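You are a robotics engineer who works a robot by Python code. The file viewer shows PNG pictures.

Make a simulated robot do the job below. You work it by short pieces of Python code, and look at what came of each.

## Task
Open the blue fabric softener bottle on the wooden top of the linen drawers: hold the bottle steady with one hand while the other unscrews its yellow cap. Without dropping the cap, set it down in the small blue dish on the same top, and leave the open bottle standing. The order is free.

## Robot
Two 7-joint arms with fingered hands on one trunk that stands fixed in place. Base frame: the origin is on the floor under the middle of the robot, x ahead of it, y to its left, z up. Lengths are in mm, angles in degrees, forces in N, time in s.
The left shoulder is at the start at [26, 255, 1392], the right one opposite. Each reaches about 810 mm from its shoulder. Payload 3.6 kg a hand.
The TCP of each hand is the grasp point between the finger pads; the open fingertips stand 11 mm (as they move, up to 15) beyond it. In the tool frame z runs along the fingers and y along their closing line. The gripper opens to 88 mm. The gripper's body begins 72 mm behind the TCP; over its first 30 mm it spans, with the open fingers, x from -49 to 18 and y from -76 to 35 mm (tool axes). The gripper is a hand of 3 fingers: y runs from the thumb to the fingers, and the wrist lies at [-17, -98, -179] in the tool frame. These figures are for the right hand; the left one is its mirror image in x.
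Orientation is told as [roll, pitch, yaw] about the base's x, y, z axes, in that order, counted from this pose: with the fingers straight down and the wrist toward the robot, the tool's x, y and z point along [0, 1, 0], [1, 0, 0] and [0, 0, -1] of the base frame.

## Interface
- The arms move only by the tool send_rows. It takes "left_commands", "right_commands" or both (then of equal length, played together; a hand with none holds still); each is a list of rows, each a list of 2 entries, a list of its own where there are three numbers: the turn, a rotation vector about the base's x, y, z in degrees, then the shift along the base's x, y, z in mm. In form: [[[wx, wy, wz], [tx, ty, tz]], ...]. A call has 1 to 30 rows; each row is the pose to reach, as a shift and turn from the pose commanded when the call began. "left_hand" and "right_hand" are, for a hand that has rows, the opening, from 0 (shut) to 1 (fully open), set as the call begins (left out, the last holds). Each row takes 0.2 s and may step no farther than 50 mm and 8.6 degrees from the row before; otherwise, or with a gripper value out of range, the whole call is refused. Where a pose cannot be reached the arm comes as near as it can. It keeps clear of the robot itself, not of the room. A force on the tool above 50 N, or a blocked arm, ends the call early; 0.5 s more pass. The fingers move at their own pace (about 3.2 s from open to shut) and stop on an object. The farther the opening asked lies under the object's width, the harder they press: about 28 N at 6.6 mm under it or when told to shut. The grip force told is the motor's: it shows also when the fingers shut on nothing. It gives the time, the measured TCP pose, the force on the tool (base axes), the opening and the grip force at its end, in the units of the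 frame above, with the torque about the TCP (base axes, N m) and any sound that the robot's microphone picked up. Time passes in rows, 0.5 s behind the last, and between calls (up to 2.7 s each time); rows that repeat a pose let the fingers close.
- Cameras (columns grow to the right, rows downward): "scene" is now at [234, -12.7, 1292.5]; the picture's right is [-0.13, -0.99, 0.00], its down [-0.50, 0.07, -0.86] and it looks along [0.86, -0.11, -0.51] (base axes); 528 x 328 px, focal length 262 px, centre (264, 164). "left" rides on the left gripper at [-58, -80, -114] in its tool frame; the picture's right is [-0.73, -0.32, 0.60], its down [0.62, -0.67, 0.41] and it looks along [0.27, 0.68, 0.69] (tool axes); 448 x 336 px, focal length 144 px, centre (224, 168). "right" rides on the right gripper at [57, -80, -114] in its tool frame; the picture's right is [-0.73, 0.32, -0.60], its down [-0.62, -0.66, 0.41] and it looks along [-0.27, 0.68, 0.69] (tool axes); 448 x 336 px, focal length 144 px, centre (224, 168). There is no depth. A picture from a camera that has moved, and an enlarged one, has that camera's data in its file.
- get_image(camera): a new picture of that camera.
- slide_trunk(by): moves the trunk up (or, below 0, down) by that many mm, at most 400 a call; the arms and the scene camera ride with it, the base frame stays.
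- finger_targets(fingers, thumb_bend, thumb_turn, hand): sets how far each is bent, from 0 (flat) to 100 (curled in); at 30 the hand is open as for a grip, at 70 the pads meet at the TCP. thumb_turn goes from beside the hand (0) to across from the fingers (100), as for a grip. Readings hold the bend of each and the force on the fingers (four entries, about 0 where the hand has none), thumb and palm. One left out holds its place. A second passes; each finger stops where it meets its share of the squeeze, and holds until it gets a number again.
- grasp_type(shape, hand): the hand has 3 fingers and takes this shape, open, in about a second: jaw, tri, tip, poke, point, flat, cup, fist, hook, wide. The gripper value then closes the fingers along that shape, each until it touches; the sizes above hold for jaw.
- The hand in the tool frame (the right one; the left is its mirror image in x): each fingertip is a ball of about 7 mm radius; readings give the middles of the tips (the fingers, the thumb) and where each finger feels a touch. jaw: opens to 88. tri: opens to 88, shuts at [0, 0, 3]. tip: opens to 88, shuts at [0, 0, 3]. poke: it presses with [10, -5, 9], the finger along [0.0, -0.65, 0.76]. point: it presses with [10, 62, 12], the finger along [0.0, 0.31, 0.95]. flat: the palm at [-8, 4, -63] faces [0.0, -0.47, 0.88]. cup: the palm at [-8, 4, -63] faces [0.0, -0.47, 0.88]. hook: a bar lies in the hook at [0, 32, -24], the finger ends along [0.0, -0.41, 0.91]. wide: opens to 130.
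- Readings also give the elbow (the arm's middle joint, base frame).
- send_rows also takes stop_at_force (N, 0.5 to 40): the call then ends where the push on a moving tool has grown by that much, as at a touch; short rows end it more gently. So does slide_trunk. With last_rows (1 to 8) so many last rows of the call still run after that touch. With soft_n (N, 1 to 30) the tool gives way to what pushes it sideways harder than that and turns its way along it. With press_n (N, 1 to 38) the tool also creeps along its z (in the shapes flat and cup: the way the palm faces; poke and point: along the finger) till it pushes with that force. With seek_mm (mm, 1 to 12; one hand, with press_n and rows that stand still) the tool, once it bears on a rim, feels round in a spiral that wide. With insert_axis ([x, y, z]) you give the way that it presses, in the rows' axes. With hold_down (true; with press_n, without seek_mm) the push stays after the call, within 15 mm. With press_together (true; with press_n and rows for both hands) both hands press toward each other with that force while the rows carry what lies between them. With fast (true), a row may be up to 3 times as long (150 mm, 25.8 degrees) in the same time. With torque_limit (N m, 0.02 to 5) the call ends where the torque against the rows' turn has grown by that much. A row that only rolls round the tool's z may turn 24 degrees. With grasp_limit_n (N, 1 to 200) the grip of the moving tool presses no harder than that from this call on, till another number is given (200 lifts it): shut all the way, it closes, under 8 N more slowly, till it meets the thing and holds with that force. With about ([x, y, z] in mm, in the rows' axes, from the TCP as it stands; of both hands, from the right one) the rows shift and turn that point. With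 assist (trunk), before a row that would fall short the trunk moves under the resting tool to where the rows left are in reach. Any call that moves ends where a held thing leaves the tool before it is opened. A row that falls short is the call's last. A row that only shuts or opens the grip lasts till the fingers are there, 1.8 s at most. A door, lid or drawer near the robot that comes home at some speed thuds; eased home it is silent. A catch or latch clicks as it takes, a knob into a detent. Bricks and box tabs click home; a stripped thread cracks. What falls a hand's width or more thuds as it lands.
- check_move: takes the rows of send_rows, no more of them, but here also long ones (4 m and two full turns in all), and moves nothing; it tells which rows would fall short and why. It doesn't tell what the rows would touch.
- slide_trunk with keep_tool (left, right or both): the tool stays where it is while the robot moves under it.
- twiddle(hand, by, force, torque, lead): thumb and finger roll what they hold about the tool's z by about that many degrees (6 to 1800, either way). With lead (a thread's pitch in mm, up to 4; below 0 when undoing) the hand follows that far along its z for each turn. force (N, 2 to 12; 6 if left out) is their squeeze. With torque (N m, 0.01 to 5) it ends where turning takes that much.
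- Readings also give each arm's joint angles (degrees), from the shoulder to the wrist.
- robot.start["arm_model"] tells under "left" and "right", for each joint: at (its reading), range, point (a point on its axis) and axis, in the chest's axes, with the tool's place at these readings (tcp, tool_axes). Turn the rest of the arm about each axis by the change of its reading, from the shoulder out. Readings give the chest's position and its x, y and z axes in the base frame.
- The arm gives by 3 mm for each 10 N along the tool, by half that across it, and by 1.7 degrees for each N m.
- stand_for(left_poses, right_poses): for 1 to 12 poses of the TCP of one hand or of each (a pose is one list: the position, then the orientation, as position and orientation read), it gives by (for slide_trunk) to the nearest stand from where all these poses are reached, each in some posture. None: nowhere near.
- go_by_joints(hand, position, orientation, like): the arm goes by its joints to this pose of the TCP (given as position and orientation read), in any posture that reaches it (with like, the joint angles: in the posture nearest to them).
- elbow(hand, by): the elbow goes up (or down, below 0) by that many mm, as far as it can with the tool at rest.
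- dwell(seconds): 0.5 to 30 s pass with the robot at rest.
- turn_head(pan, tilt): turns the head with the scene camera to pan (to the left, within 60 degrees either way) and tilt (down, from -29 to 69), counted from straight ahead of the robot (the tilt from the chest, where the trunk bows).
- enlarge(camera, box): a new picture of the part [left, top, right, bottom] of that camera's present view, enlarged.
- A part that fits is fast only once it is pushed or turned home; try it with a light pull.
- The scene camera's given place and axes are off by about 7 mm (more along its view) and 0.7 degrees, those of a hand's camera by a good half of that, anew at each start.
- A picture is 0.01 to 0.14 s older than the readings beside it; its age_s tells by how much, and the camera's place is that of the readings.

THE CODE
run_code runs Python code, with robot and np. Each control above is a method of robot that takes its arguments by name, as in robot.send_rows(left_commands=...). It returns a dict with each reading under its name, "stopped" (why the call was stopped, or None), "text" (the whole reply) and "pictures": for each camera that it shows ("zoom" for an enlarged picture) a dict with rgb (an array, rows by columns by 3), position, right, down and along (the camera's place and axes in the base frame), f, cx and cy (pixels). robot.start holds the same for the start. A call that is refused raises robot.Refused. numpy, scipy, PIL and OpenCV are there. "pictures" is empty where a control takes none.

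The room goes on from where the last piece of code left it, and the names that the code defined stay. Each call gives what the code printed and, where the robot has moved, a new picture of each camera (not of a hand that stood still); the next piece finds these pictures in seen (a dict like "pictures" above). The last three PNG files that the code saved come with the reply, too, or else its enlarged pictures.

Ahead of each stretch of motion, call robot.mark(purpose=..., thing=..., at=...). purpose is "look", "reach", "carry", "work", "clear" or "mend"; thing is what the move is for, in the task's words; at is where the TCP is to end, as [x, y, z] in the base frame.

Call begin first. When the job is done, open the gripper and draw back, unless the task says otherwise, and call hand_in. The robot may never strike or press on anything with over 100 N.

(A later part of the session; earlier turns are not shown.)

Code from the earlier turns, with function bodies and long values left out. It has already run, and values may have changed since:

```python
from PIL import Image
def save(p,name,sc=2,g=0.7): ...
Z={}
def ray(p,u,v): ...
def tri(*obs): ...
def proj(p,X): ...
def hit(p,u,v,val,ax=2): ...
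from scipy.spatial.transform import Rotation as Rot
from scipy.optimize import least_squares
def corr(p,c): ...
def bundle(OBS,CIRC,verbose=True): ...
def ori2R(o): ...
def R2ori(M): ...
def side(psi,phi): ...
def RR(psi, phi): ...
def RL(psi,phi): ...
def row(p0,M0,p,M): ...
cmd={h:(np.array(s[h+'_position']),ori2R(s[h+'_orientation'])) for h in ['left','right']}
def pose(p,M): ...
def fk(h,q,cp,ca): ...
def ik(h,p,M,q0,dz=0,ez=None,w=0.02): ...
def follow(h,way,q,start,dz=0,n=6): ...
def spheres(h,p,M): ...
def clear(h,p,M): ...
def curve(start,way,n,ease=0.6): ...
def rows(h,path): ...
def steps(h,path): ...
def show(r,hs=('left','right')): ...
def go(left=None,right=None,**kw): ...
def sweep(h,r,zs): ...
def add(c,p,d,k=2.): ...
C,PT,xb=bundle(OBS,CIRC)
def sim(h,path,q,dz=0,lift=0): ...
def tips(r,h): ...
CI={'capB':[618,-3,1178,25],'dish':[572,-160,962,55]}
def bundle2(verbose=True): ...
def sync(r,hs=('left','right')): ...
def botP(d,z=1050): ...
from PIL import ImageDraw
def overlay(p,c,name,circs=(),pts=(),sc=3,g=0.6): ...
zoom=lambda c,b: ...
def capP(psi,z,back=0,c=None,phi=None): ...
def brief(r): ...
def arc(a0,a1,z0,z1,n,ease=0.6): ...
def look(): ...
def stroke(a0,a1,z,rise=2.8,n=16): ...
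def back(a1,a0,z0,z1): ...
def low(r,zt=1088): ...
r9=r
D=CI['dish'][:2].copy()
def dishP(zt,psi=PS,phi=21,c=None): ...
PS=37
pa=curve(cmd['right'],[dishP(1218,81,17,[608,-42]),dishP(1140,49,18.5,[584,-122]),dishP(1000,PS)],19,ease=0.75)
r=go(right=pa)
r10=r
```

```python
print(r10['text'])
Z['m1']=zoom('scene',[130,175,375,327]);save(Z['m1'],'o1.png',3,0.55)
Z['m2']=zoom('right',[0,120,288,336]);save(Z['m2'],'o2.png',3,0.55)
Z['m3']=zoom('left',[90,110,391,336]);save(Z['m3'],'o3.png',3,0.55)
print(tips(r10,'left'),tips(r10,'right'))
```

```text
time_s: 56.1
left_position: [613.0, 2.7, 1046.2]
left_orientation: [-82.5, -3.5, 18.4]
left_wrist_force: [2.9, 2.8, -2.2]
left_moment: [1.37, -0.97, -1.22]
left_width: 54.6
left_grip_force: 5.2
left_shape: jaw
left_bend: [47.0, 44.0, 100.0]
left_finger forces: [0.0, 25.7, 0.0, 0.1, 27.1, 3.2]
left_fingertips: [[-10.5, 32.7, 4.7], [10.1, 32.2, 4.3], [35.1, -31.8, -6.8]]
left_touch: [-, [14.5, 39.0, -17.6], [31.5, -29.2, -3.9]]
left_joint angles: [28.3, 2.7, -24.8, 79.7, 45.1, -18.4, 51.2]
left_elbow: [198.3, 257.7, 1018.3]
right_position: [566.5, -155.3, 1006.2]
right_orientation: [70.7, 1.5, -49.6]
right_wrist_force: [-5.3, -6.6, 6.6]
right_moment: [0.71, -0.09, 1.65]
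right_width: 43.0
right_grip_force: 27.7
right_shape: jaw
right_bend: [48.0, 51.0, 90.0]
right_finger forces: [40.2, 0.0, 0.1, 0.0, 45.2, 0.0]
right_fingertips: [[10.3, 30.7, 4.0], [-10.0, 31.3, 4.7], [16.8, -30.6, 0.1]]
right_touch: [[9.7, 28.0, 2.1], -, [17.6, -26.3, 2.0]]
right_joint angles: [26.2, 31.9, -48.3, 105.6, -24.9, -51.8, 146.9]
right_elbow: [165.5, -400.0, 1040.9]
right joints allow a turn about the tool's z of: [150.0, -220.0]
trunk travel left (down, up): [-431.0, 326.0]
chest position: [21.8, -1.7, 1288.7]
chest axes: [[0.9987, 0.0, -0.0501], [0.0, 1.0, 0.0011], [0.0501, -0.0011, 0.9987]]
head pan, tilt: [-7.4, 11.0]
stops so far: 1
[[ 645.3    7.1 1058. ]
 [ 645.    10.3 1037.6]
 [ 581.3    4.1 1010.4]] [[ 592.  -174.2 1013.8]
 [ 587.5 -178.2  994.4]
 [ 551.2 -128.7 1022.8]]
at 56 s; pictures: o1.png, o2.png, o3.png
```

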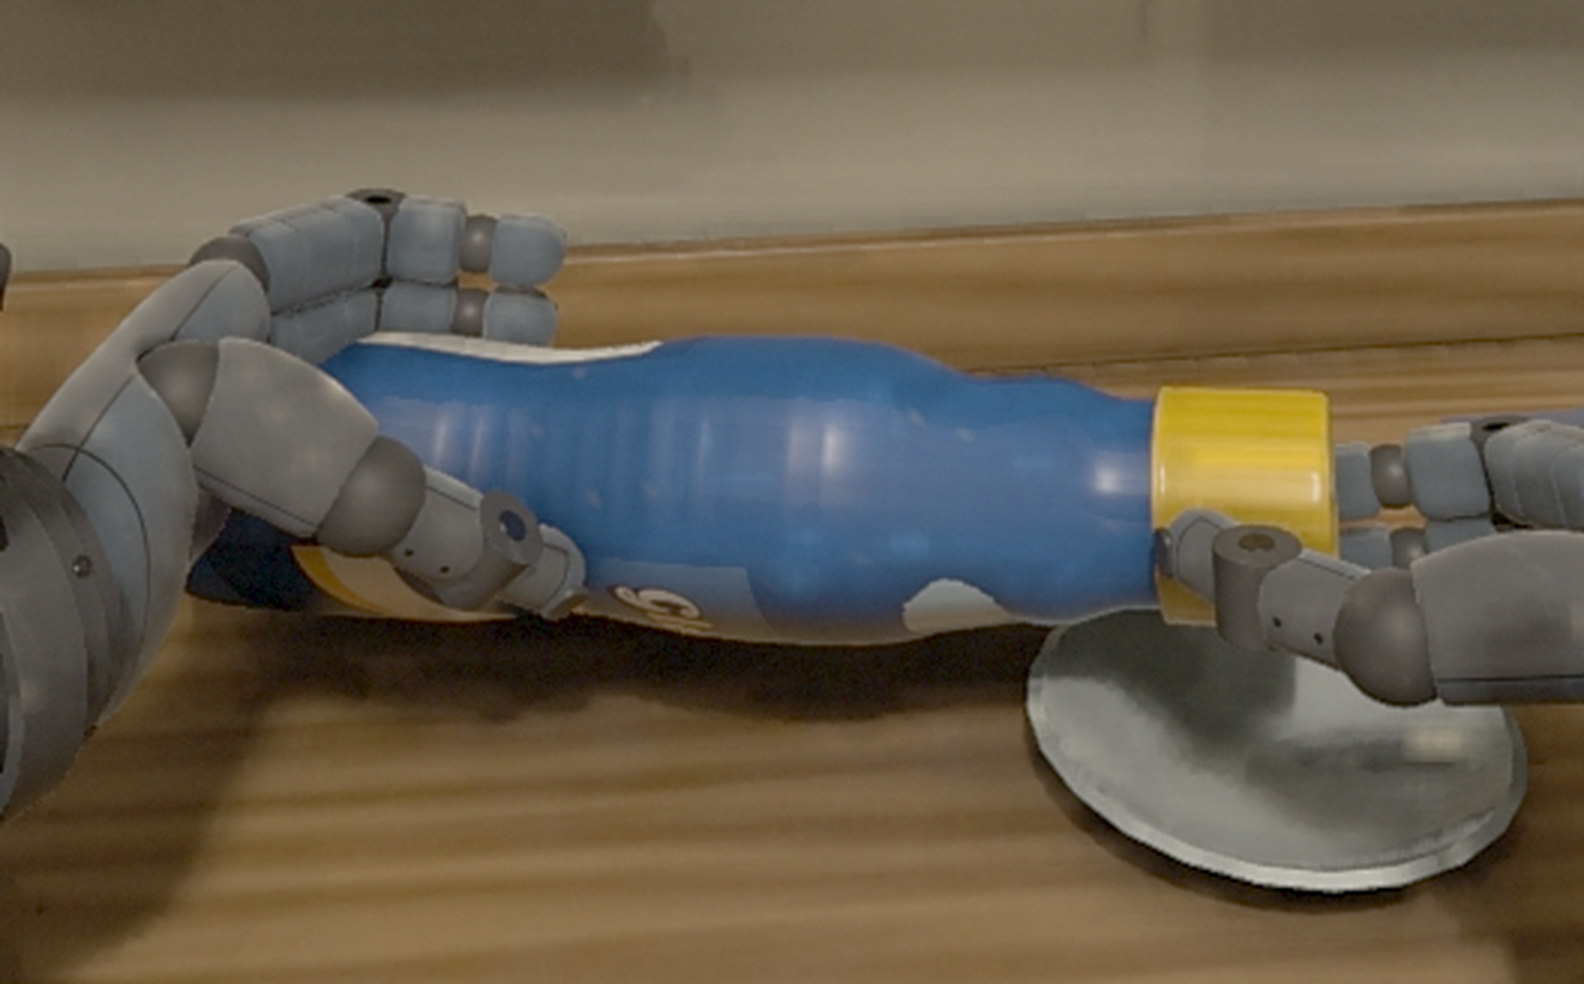

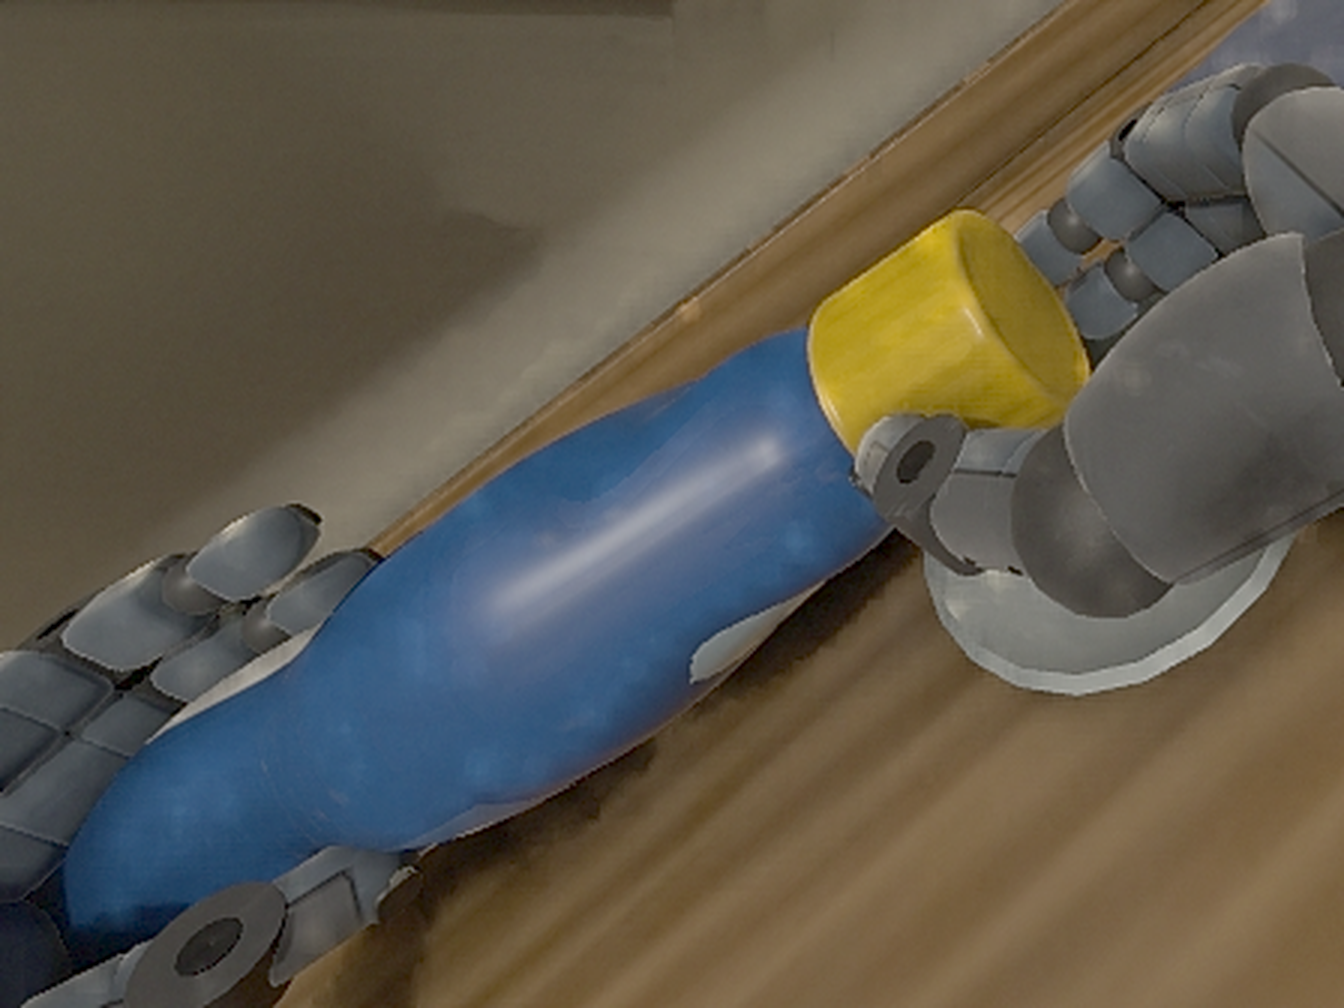

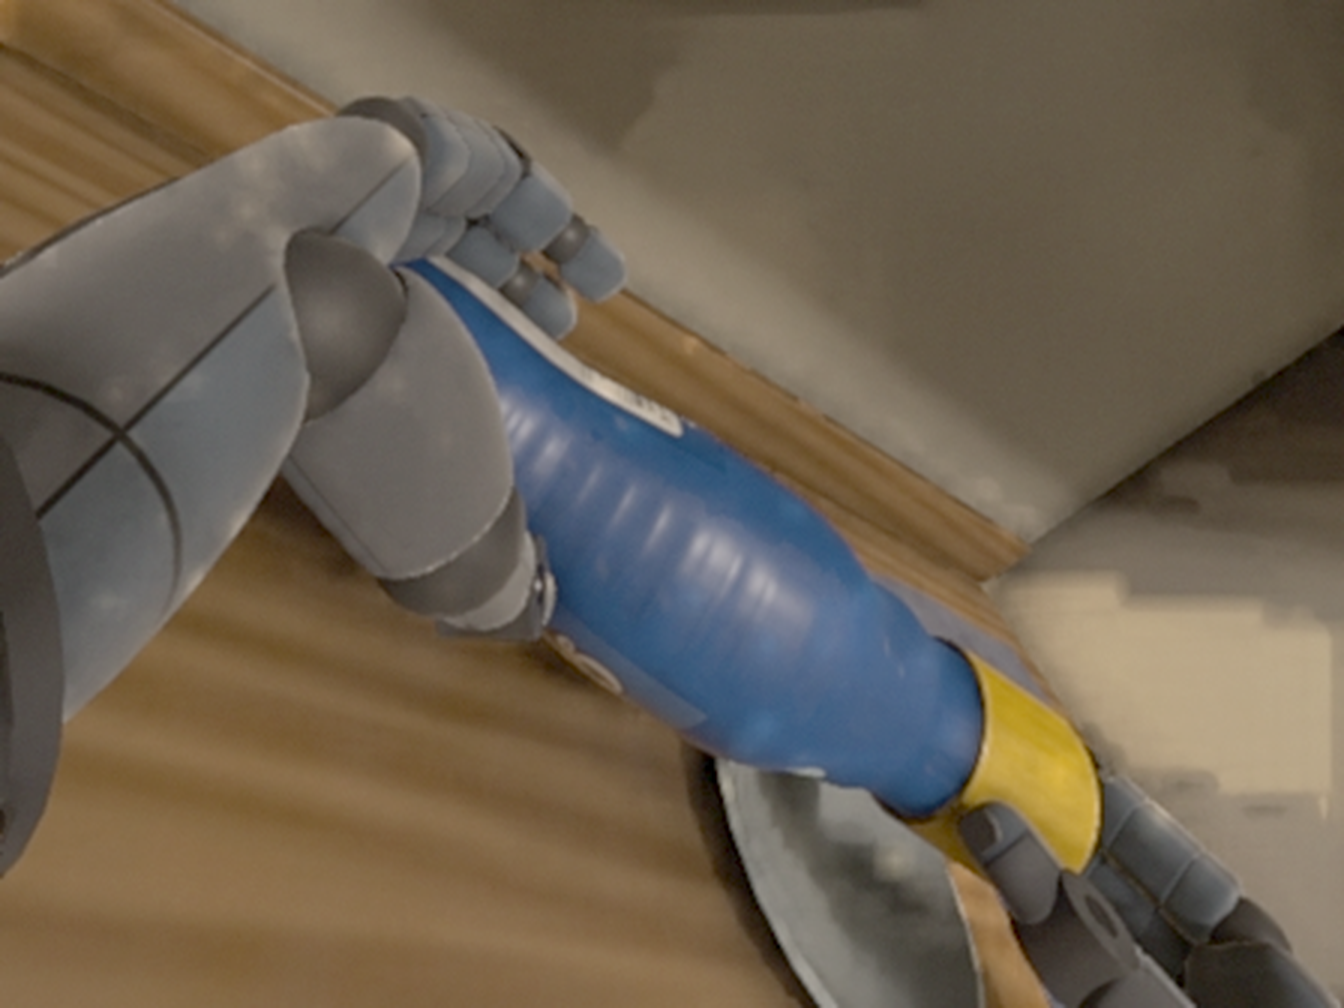

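```python
# bottle frame: origin bottom centre, X = away from label, Y = long side (to the left at the start), Z = up the axis
O0=np.r_[CI['capB'][:2],953.6];Rb0=Rot.from_euler('z',20.2,degrees=True).as_matrix()
LB={n:Rb0.T@(PT[n]-O0) for n in ['sun','new','1L','labTL','stripeT','stripeB','labBL','S','R']}
print(LB)
ZB=[0,3,10,55,70,90,110,130,155,170,182,195,205,215,222,232]
AA=[50,54,56,57,54,49.5,52,56,57,52,44,34,28,23,21.5,21.5]
BB=[29,33,35,35,33,30,32,35,35.5,34,30,28.5,26,22.5,21.5,21.5]
def bpts(zs=None,n=40,e=2.6):
    t=np.linspace(0,2*np.pi,n,endpoint=False);o=[]
    for zz in (ZB if zs is None else zs):
        a,b=np.interp(zz,ZB,AA),np.interp(zz,ZB,BB);ee=np.interp(zz,[170,215],[e,2])
        o.append(np.c_[b*np.sign(np.cos(t))*abs(np.cos(t))**(2/ee),a*np.sign(np.sin(t))*abs(np.sin(t))**(2/ee),zz+0*t])
    return np.vstack(o)
def ovb(p,c,name,O,Rb,dz=0,sc=3,g=0.55,pts=()):
    q=corr(p,C[c]);a=(255*(p['rgb']/255.)**g).astype(np.uint8)
    im=Image.fromarray(a);im=im.resize((im.width*sc,im.height*sc),Image.LANCZOS);d=ImageDraw.Draw(im)
    t=np.linspace(0,2*np.pi,40)
    X=np.vstack([bpts()]+[np.c_[rr*np.cos(t),rr*np.sin(t),zz+dz+0*t] for rr,zz in[(24.8,226.8),(23.7,262.6)]])
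    for u,v in proj(q,X@Rb.T+O)*sc: d.ellipse([u-1.5,v-1.5,u+1.5,v+1.5],fill='red')
    for X in [Rb@v_+O for v_ in LB.values()]+list(pts):
        u,v=proj(q,X)*sc;d.ellipse([u-5,v-5,u+5,v+5],outline='lime',width=2)
    im.save(name)
ovb(Z['l3'],'l','o1.png',O0,Rb0,sc=2)
Z['m4']=zoom('scene',[200,225,350,305]);save(Z['m4'],'o2.png',3,0.55)
save(zoom('scene',[300,195,510,327]),'o3.png',2,0.55)
```

```text
{'sun': array([-33.1, -17. ,  55.6]), 'new': array([-26.6, -36. ,  74.7]), '1L': array([-34.5,   1.4,  30.3]), 'labTL': array([-19.2,  51.4, 151.2]), 'stripeT': array([-18.7,  50.1,  67.5]), 'stripeB': array([-20.1,  51.9,  45.4]), 'labBL': array([-20.8,  51.7,  23.2]), 'S': array([-28.6,  24.5, 100.4]), 'R': array([-28.6, -22.8, 100. ])}
at 56 s; pictures: o1.png, o2.png, o3.png
```

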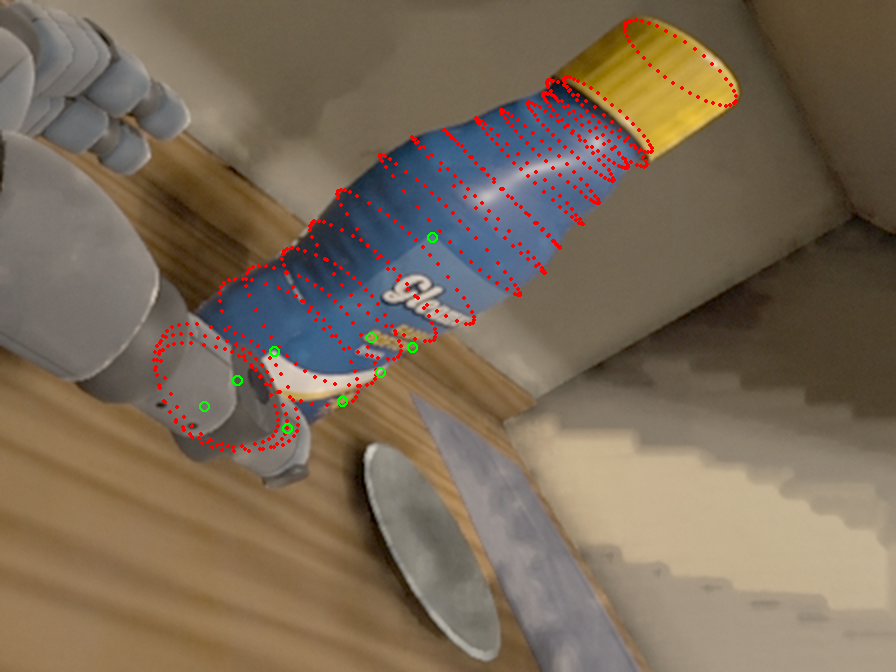

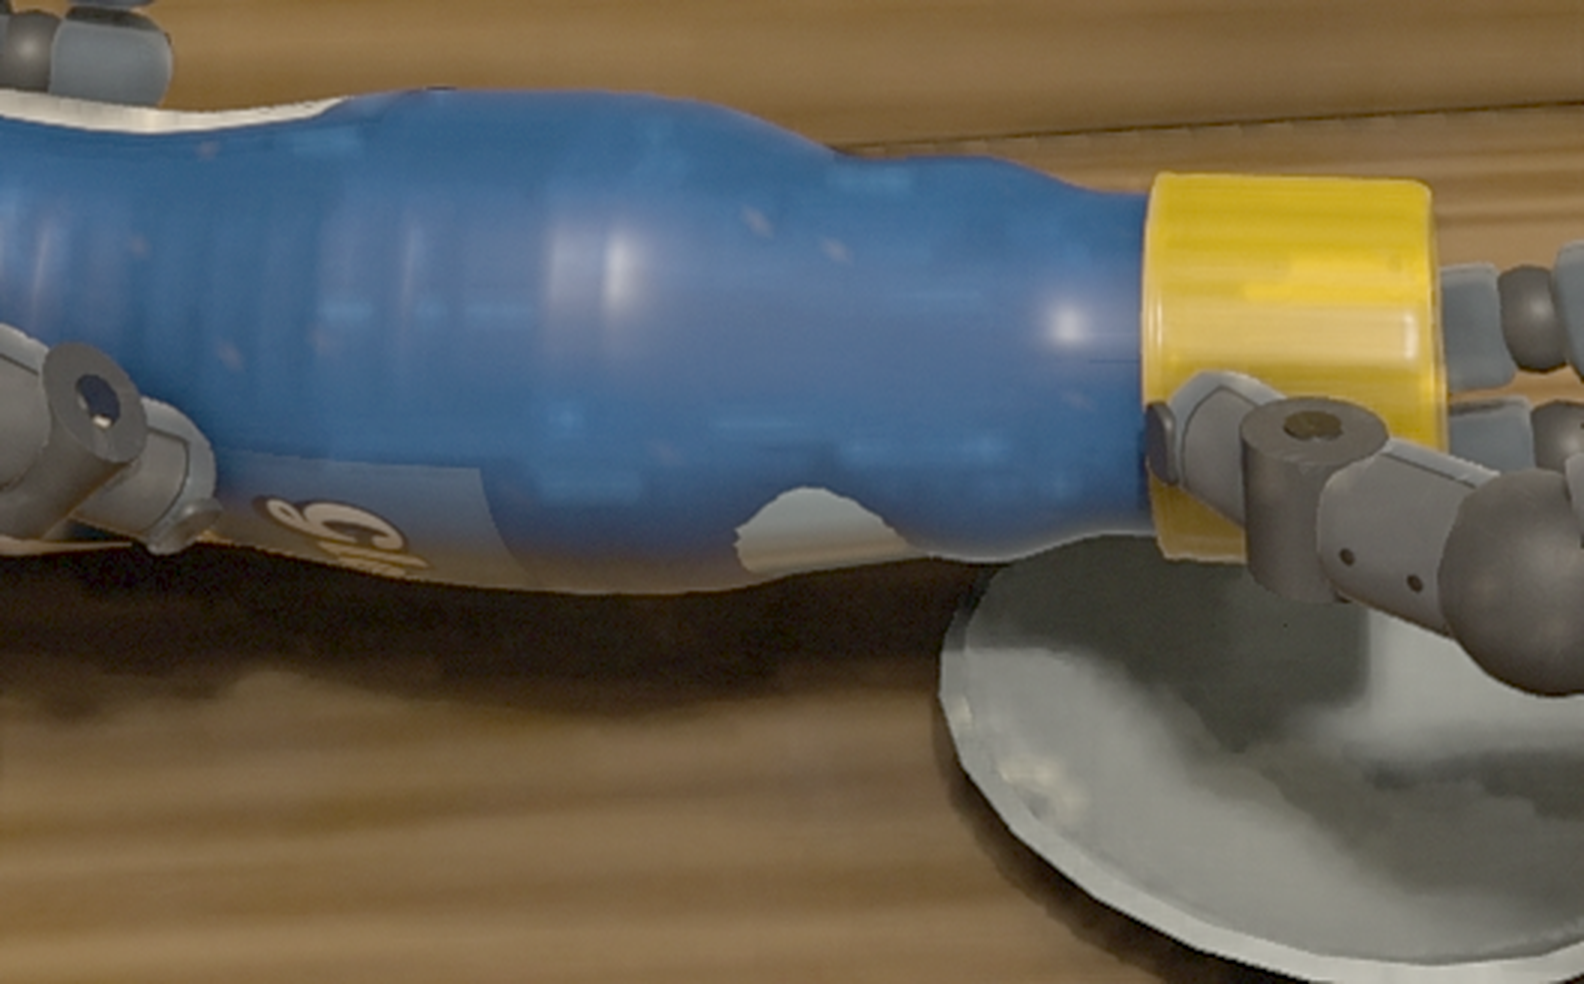

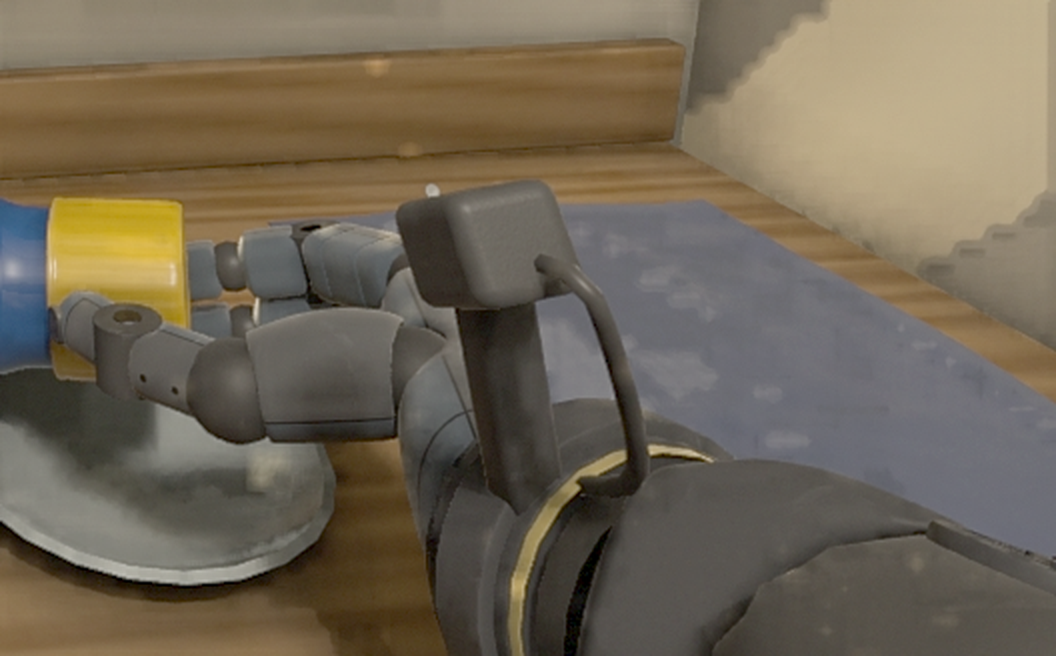

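```python
def fitb(O,Rb,feat,circ,dz0=0,fitdz=True):
    t=np.linspace(0,2*np.pi,720)
    def res(x):
        R_=Rot.from_rotvec(np.radians(x[3:6])).as_matrix()@Rb;O_=O+Rb[:,2]*150+x[:3]-R_[:,2]*150;o=[]
        for c,p,u,v,n in feat:
            W=R_@LB[n]+O_;o+=list((proj(corr(p,C[c]),W)-[u,v])/p['f']*((W-p['position'])@p['along']))
        for c,p,u,v,rr,zz in circ:
            W=np.c_[rr*np.cos(t),rr*np.sin(t),zz+x[6]+0*t]@R_.T+O_
            uv=proj(corr(p,C[c]),W);d=np.linalg.norm(uv-[u,v],axis=1);i=d[:-1].argmin();e=uv[i+1]-uv[i];e/=np.linalg.norm(e);w=uv[i]-[u,v]
            o.append((e[0]*w[1]-e[1]*w[0])/p['f']*((W[i]-p['position'])@p['along']))
        o.append((x[6]-dz0)*(0.02 if fitdz else 10))
        return np.array(o)
    o=least_squares(res,np.r_[np.zeros(6),dz0],loss='soft_l1',diff_step=None);x=o.x
    R_=Rot.from_rotvec(np.radians(x[3:6])).as_matrix()@Rb;O_=O+Rb[:,2]*150+x[:3]-R_[:,2]*150
    print('res',o.fun);print('O',O_,'dz',x[6]);print(R_.T.round(3).tolist());return O_,R_,x[6]
zb=np.array([-.15,-.99,.05]);yb=np.array([-.5,.1,.85]);yb-=zb*(zb@yb);zb/=np.linalg.norm(zb);yb/=np.linalg.norm(yb)
Rb1=Rot.from_matrix(np.array([np.cross(yb,zb),yb,zb]).T).as_matrix();O1=np.array([577,-147,1017])-245*zb
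feat=[('s',Z['m4'],479/3,468/3,'labTL'),('l',Z['m3'],708/3,717/3,'labTL'),('s',Z['m1'],291/3,547/3,'stripeB')]
circ=[('l',Z['f10'],u/2,v/2,24.8,226.8) for u,v in [(590,194),(625,228),(641,290),(630,365),(595,412),(545,426)]]+\
 [('r',Z['m2'],u/3,v/3,24.8,226.8) for u,v in [(809,330),(812,378),(835,428)]]+\
 [('r',Z['m2'],u/3,v/3,23.7,262.6) for u,v in [(970,210),(1025,250),(1075,325)]]+\
 [('s',Z['m4'],u/3,v/3,24.8,226.8) for u,v in [(1154,175),(1142,300),(1165,555)]]+[('s',Z['m4'],u/3,v/3,23.7,262.6) for u,v in [(1427,182),(1442,330)]]
O1,Rb1,dz1=fitb(O1,Rb1,feat[:2]+feat[2:],circ)
W=bpts()@Rb1.T+O1;print('lowest',W[W[:,2].argmin()],'highest',W[W[:,2].argmax()])
ovb(Z['m1'],'s','o1.png',O1,Rb1,dz1);ovb(Z['m2'],'r','o2.png',O1,Rb1,dz1);ovb(Z['m3'],'l','o3.png',O1,Rb1,dz1)
for h in ['left','right']:
    M=ori2R(r10[h+'_orientation'])
    print(h,'tips in bottle frame',(tips(r10,h)-O1)@Rb1,'touch',[(M@t+r10[h+'_position']-O1)@Rb1 for t in r10[h+'_touch'] if t is not None])
```

```text
res [ 0.4 -0.2 -0.2  0.4 -0.5 -0.1 -0.2  0.4  0.7  1.2  0.6 -1.4  1.3  0.9
  1.   1.3  0.3 -0.2 -0.9 -1.  -0.5 -1.2  0.2  0.1]
O [664.2  82.2 995.1] dz 3.307783063673905
[[0.535, -0.124, 0.836], [-0.757, 0.368, 0.54], [-0.374, -0.922, 0.103]]
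lowest [678.6  60.6 950.5] highest [ 587.7  -47.9 1057.3]
left tips in bottle frame [[ 51.8  20.6  82.8]
 [ 34.2  11.   77.9]
 [-21.8  42.3 104.6]] touch [array([30.2, 19.4, 56.5]), array([-17. ,  40.7, 106. ])]
right tips in bottle frame [[  8.9 -29.5 265.3]
 [ -9.3 -38.  268.7]
 [-11.   23.  239.5]] touch [array([  7.2, -26.7, 265.8]), array([ -8.5,  19. , 239.7])]
at 56 s; pictures: o1.png, o2.png, o3.png
```

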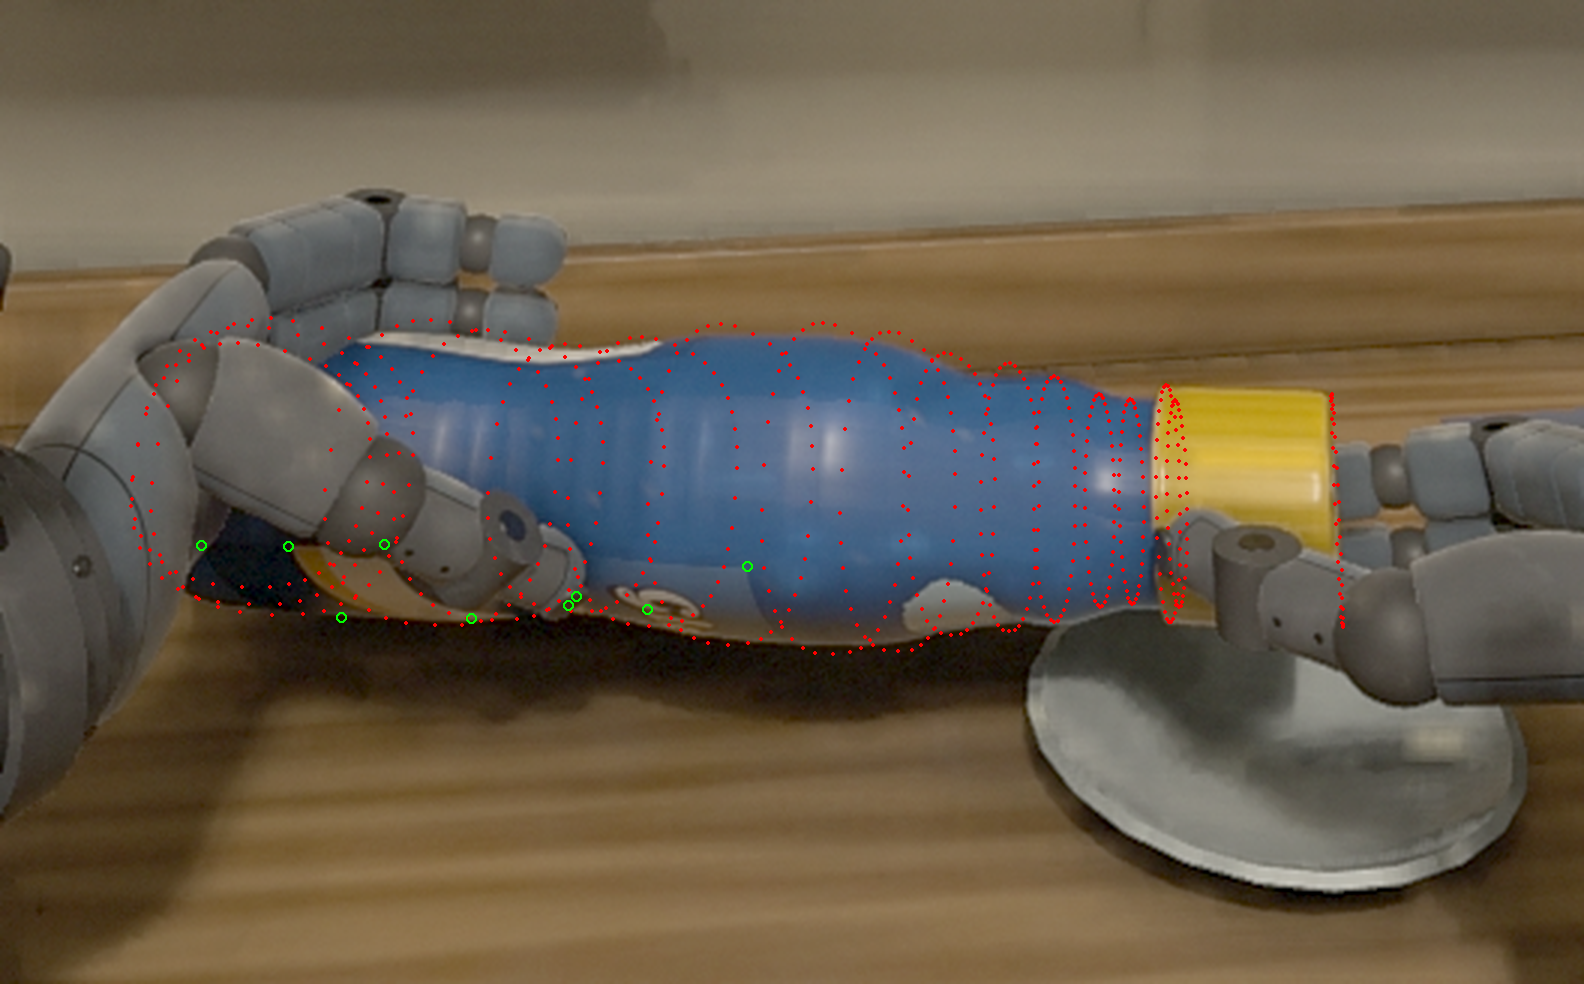

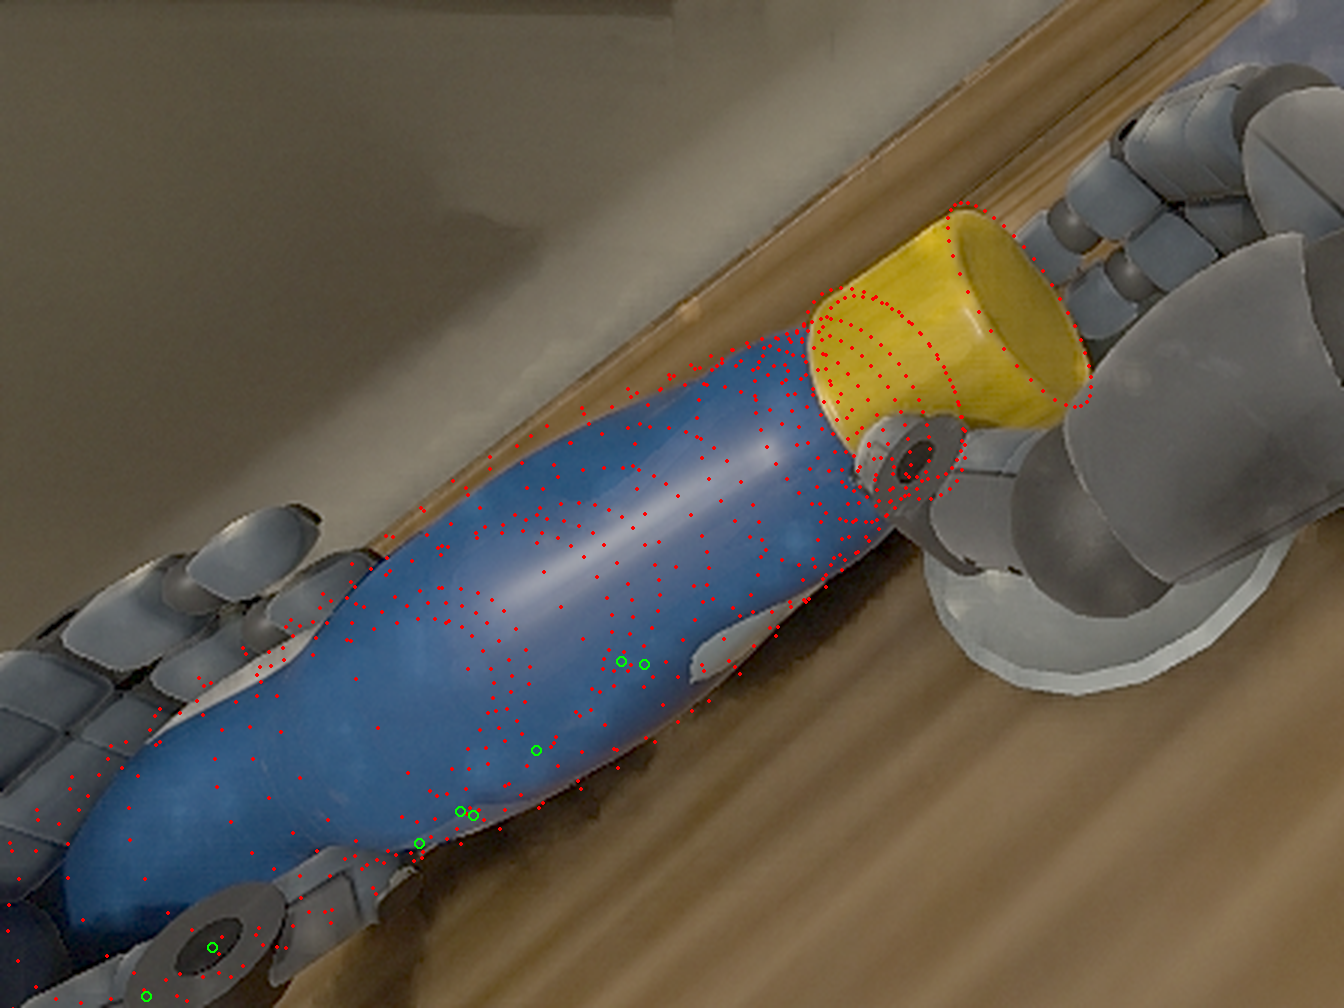

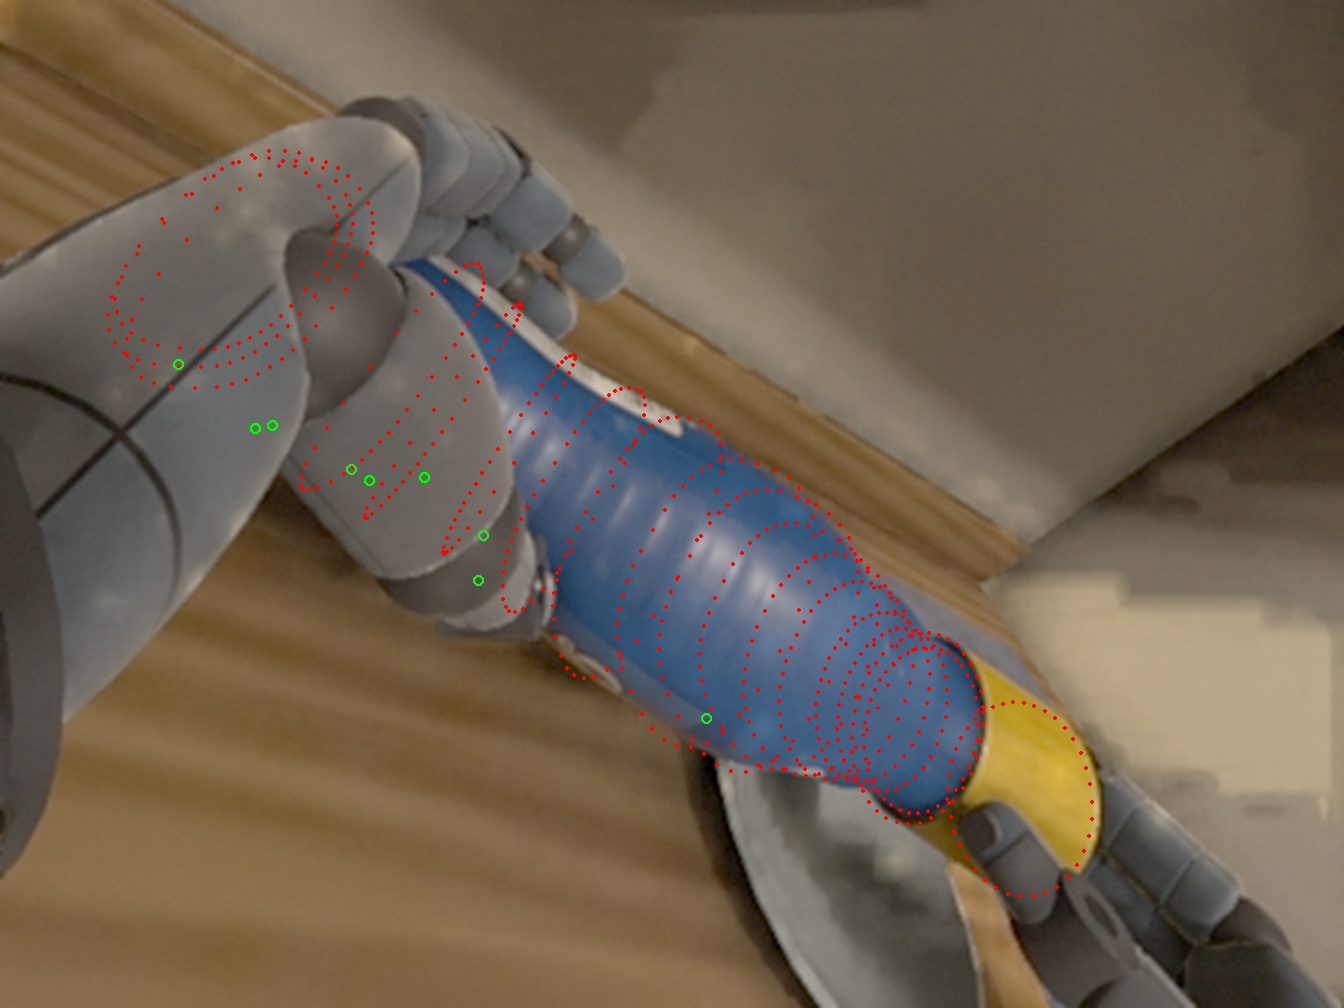

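```python
def about(pose_,c,rv):
    Q=Rot.from_rotvec(np.radians(rv)).as_matrix();return c+Q@(pose_[0]-c),Q@pose_[1]
cc=O1+Rb1[:,2]*250
meas=lambda r,h:(np.array(r[h+'_position']),ori2R(r[h+'_orientation']))
tr=about(about(meas(r10,'right'),cc,[0,0,5]),cc,-12*Rb1[:,2])
pr=curve(cmd['right'],[tr],5,0.3);pr+=[pr[-1]]*3
pl=[cmd['left']]*8
print(steps('right',pr),tr[0],R2ori(tr[1]))
robot.mark(purpose='mend',thing='blue fabric softener bottle',at=cmd['left'][0].tolist())
r=go(left=pl,right=pr,left_hand=1.0);brief(r);r11=r
Z['n1']=zoom('scene',[130,175,375,327]);ovb(Z['n1'],'s','o1.png',O1,Rb1,dz1)
Z['n2']=zoom('right',[0,120,288,336]);save(Z['n2'],'o2.png',3,0.55)
Z['n3']=zoom('left',[90,110,391,336]);save(Z['n3'],'o3.png',3,0.55)
```

```text
(np.float64(2.37587132276548), np.float64(3.3328334689871304)) [ 564.2 -154.4 1006.6] [ 65.9  12.5 -46.4]
stopped None t 58.9
right {'position': [561.9, -154.0, 1004.7], 'orientation': [65.4, 12.6, -46.8], 'wrist_force': [0.1, -1.4, -2.5], 'mean force': [0.38, -1.1, -3.56], 'moment': [-0.11, 0.03, -0.25], 'width': 36.5, 'grip_force': 28.1, 'finger forces': [24.5, 0.1, 0.1, 0.0, 22.4, 0.0], 'fingertips': [[9.7, 26.7, 3.0], [-9.7, 26.8, 3.1], [23.4, -30.4, 0.5]], 'touch': [[9.7, 24.1, 2.3], None, [22.1, -24.1, 2.0]], 'joint angles': [30.0, 35.3, -47.7, 108.7, -3.3, -54.8, 139.7], 'elbow': [178.8, -415.5, 1059.3]}
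left {'position': [614.0, 1.9, 1049.1], 'orientation': [-84.9, -0.2, 20.2], 'wrist_force': [-0.4, -0.4, -0.6], 'mean force': [0.12, 0.18, 0.21], 'moment': [-0.02, 0.04, -0.03], 'width': 86.2, 'grip_force': 0.1, 'finger forces': [0.0, 0.0, 0.1, 0.0, 0.0, 0.0], 'fingertips': [[-10.3, 50.9, 3.5], [10.5, 51.2, 4.2], [0.3, -52.7, 1.2]], 'joint angles': [26.5, -0.6, -21.4, 80.5, 41.9, -19.8, 53.9], 'elbow': [189.0, 241.8, 1016.1]}
  * stops so far 1
  grip centre [ 566.9 -149.8 1014.8]
at 59 s; pictures: scene, right, left, o1.png, o2.png, o3.png
```

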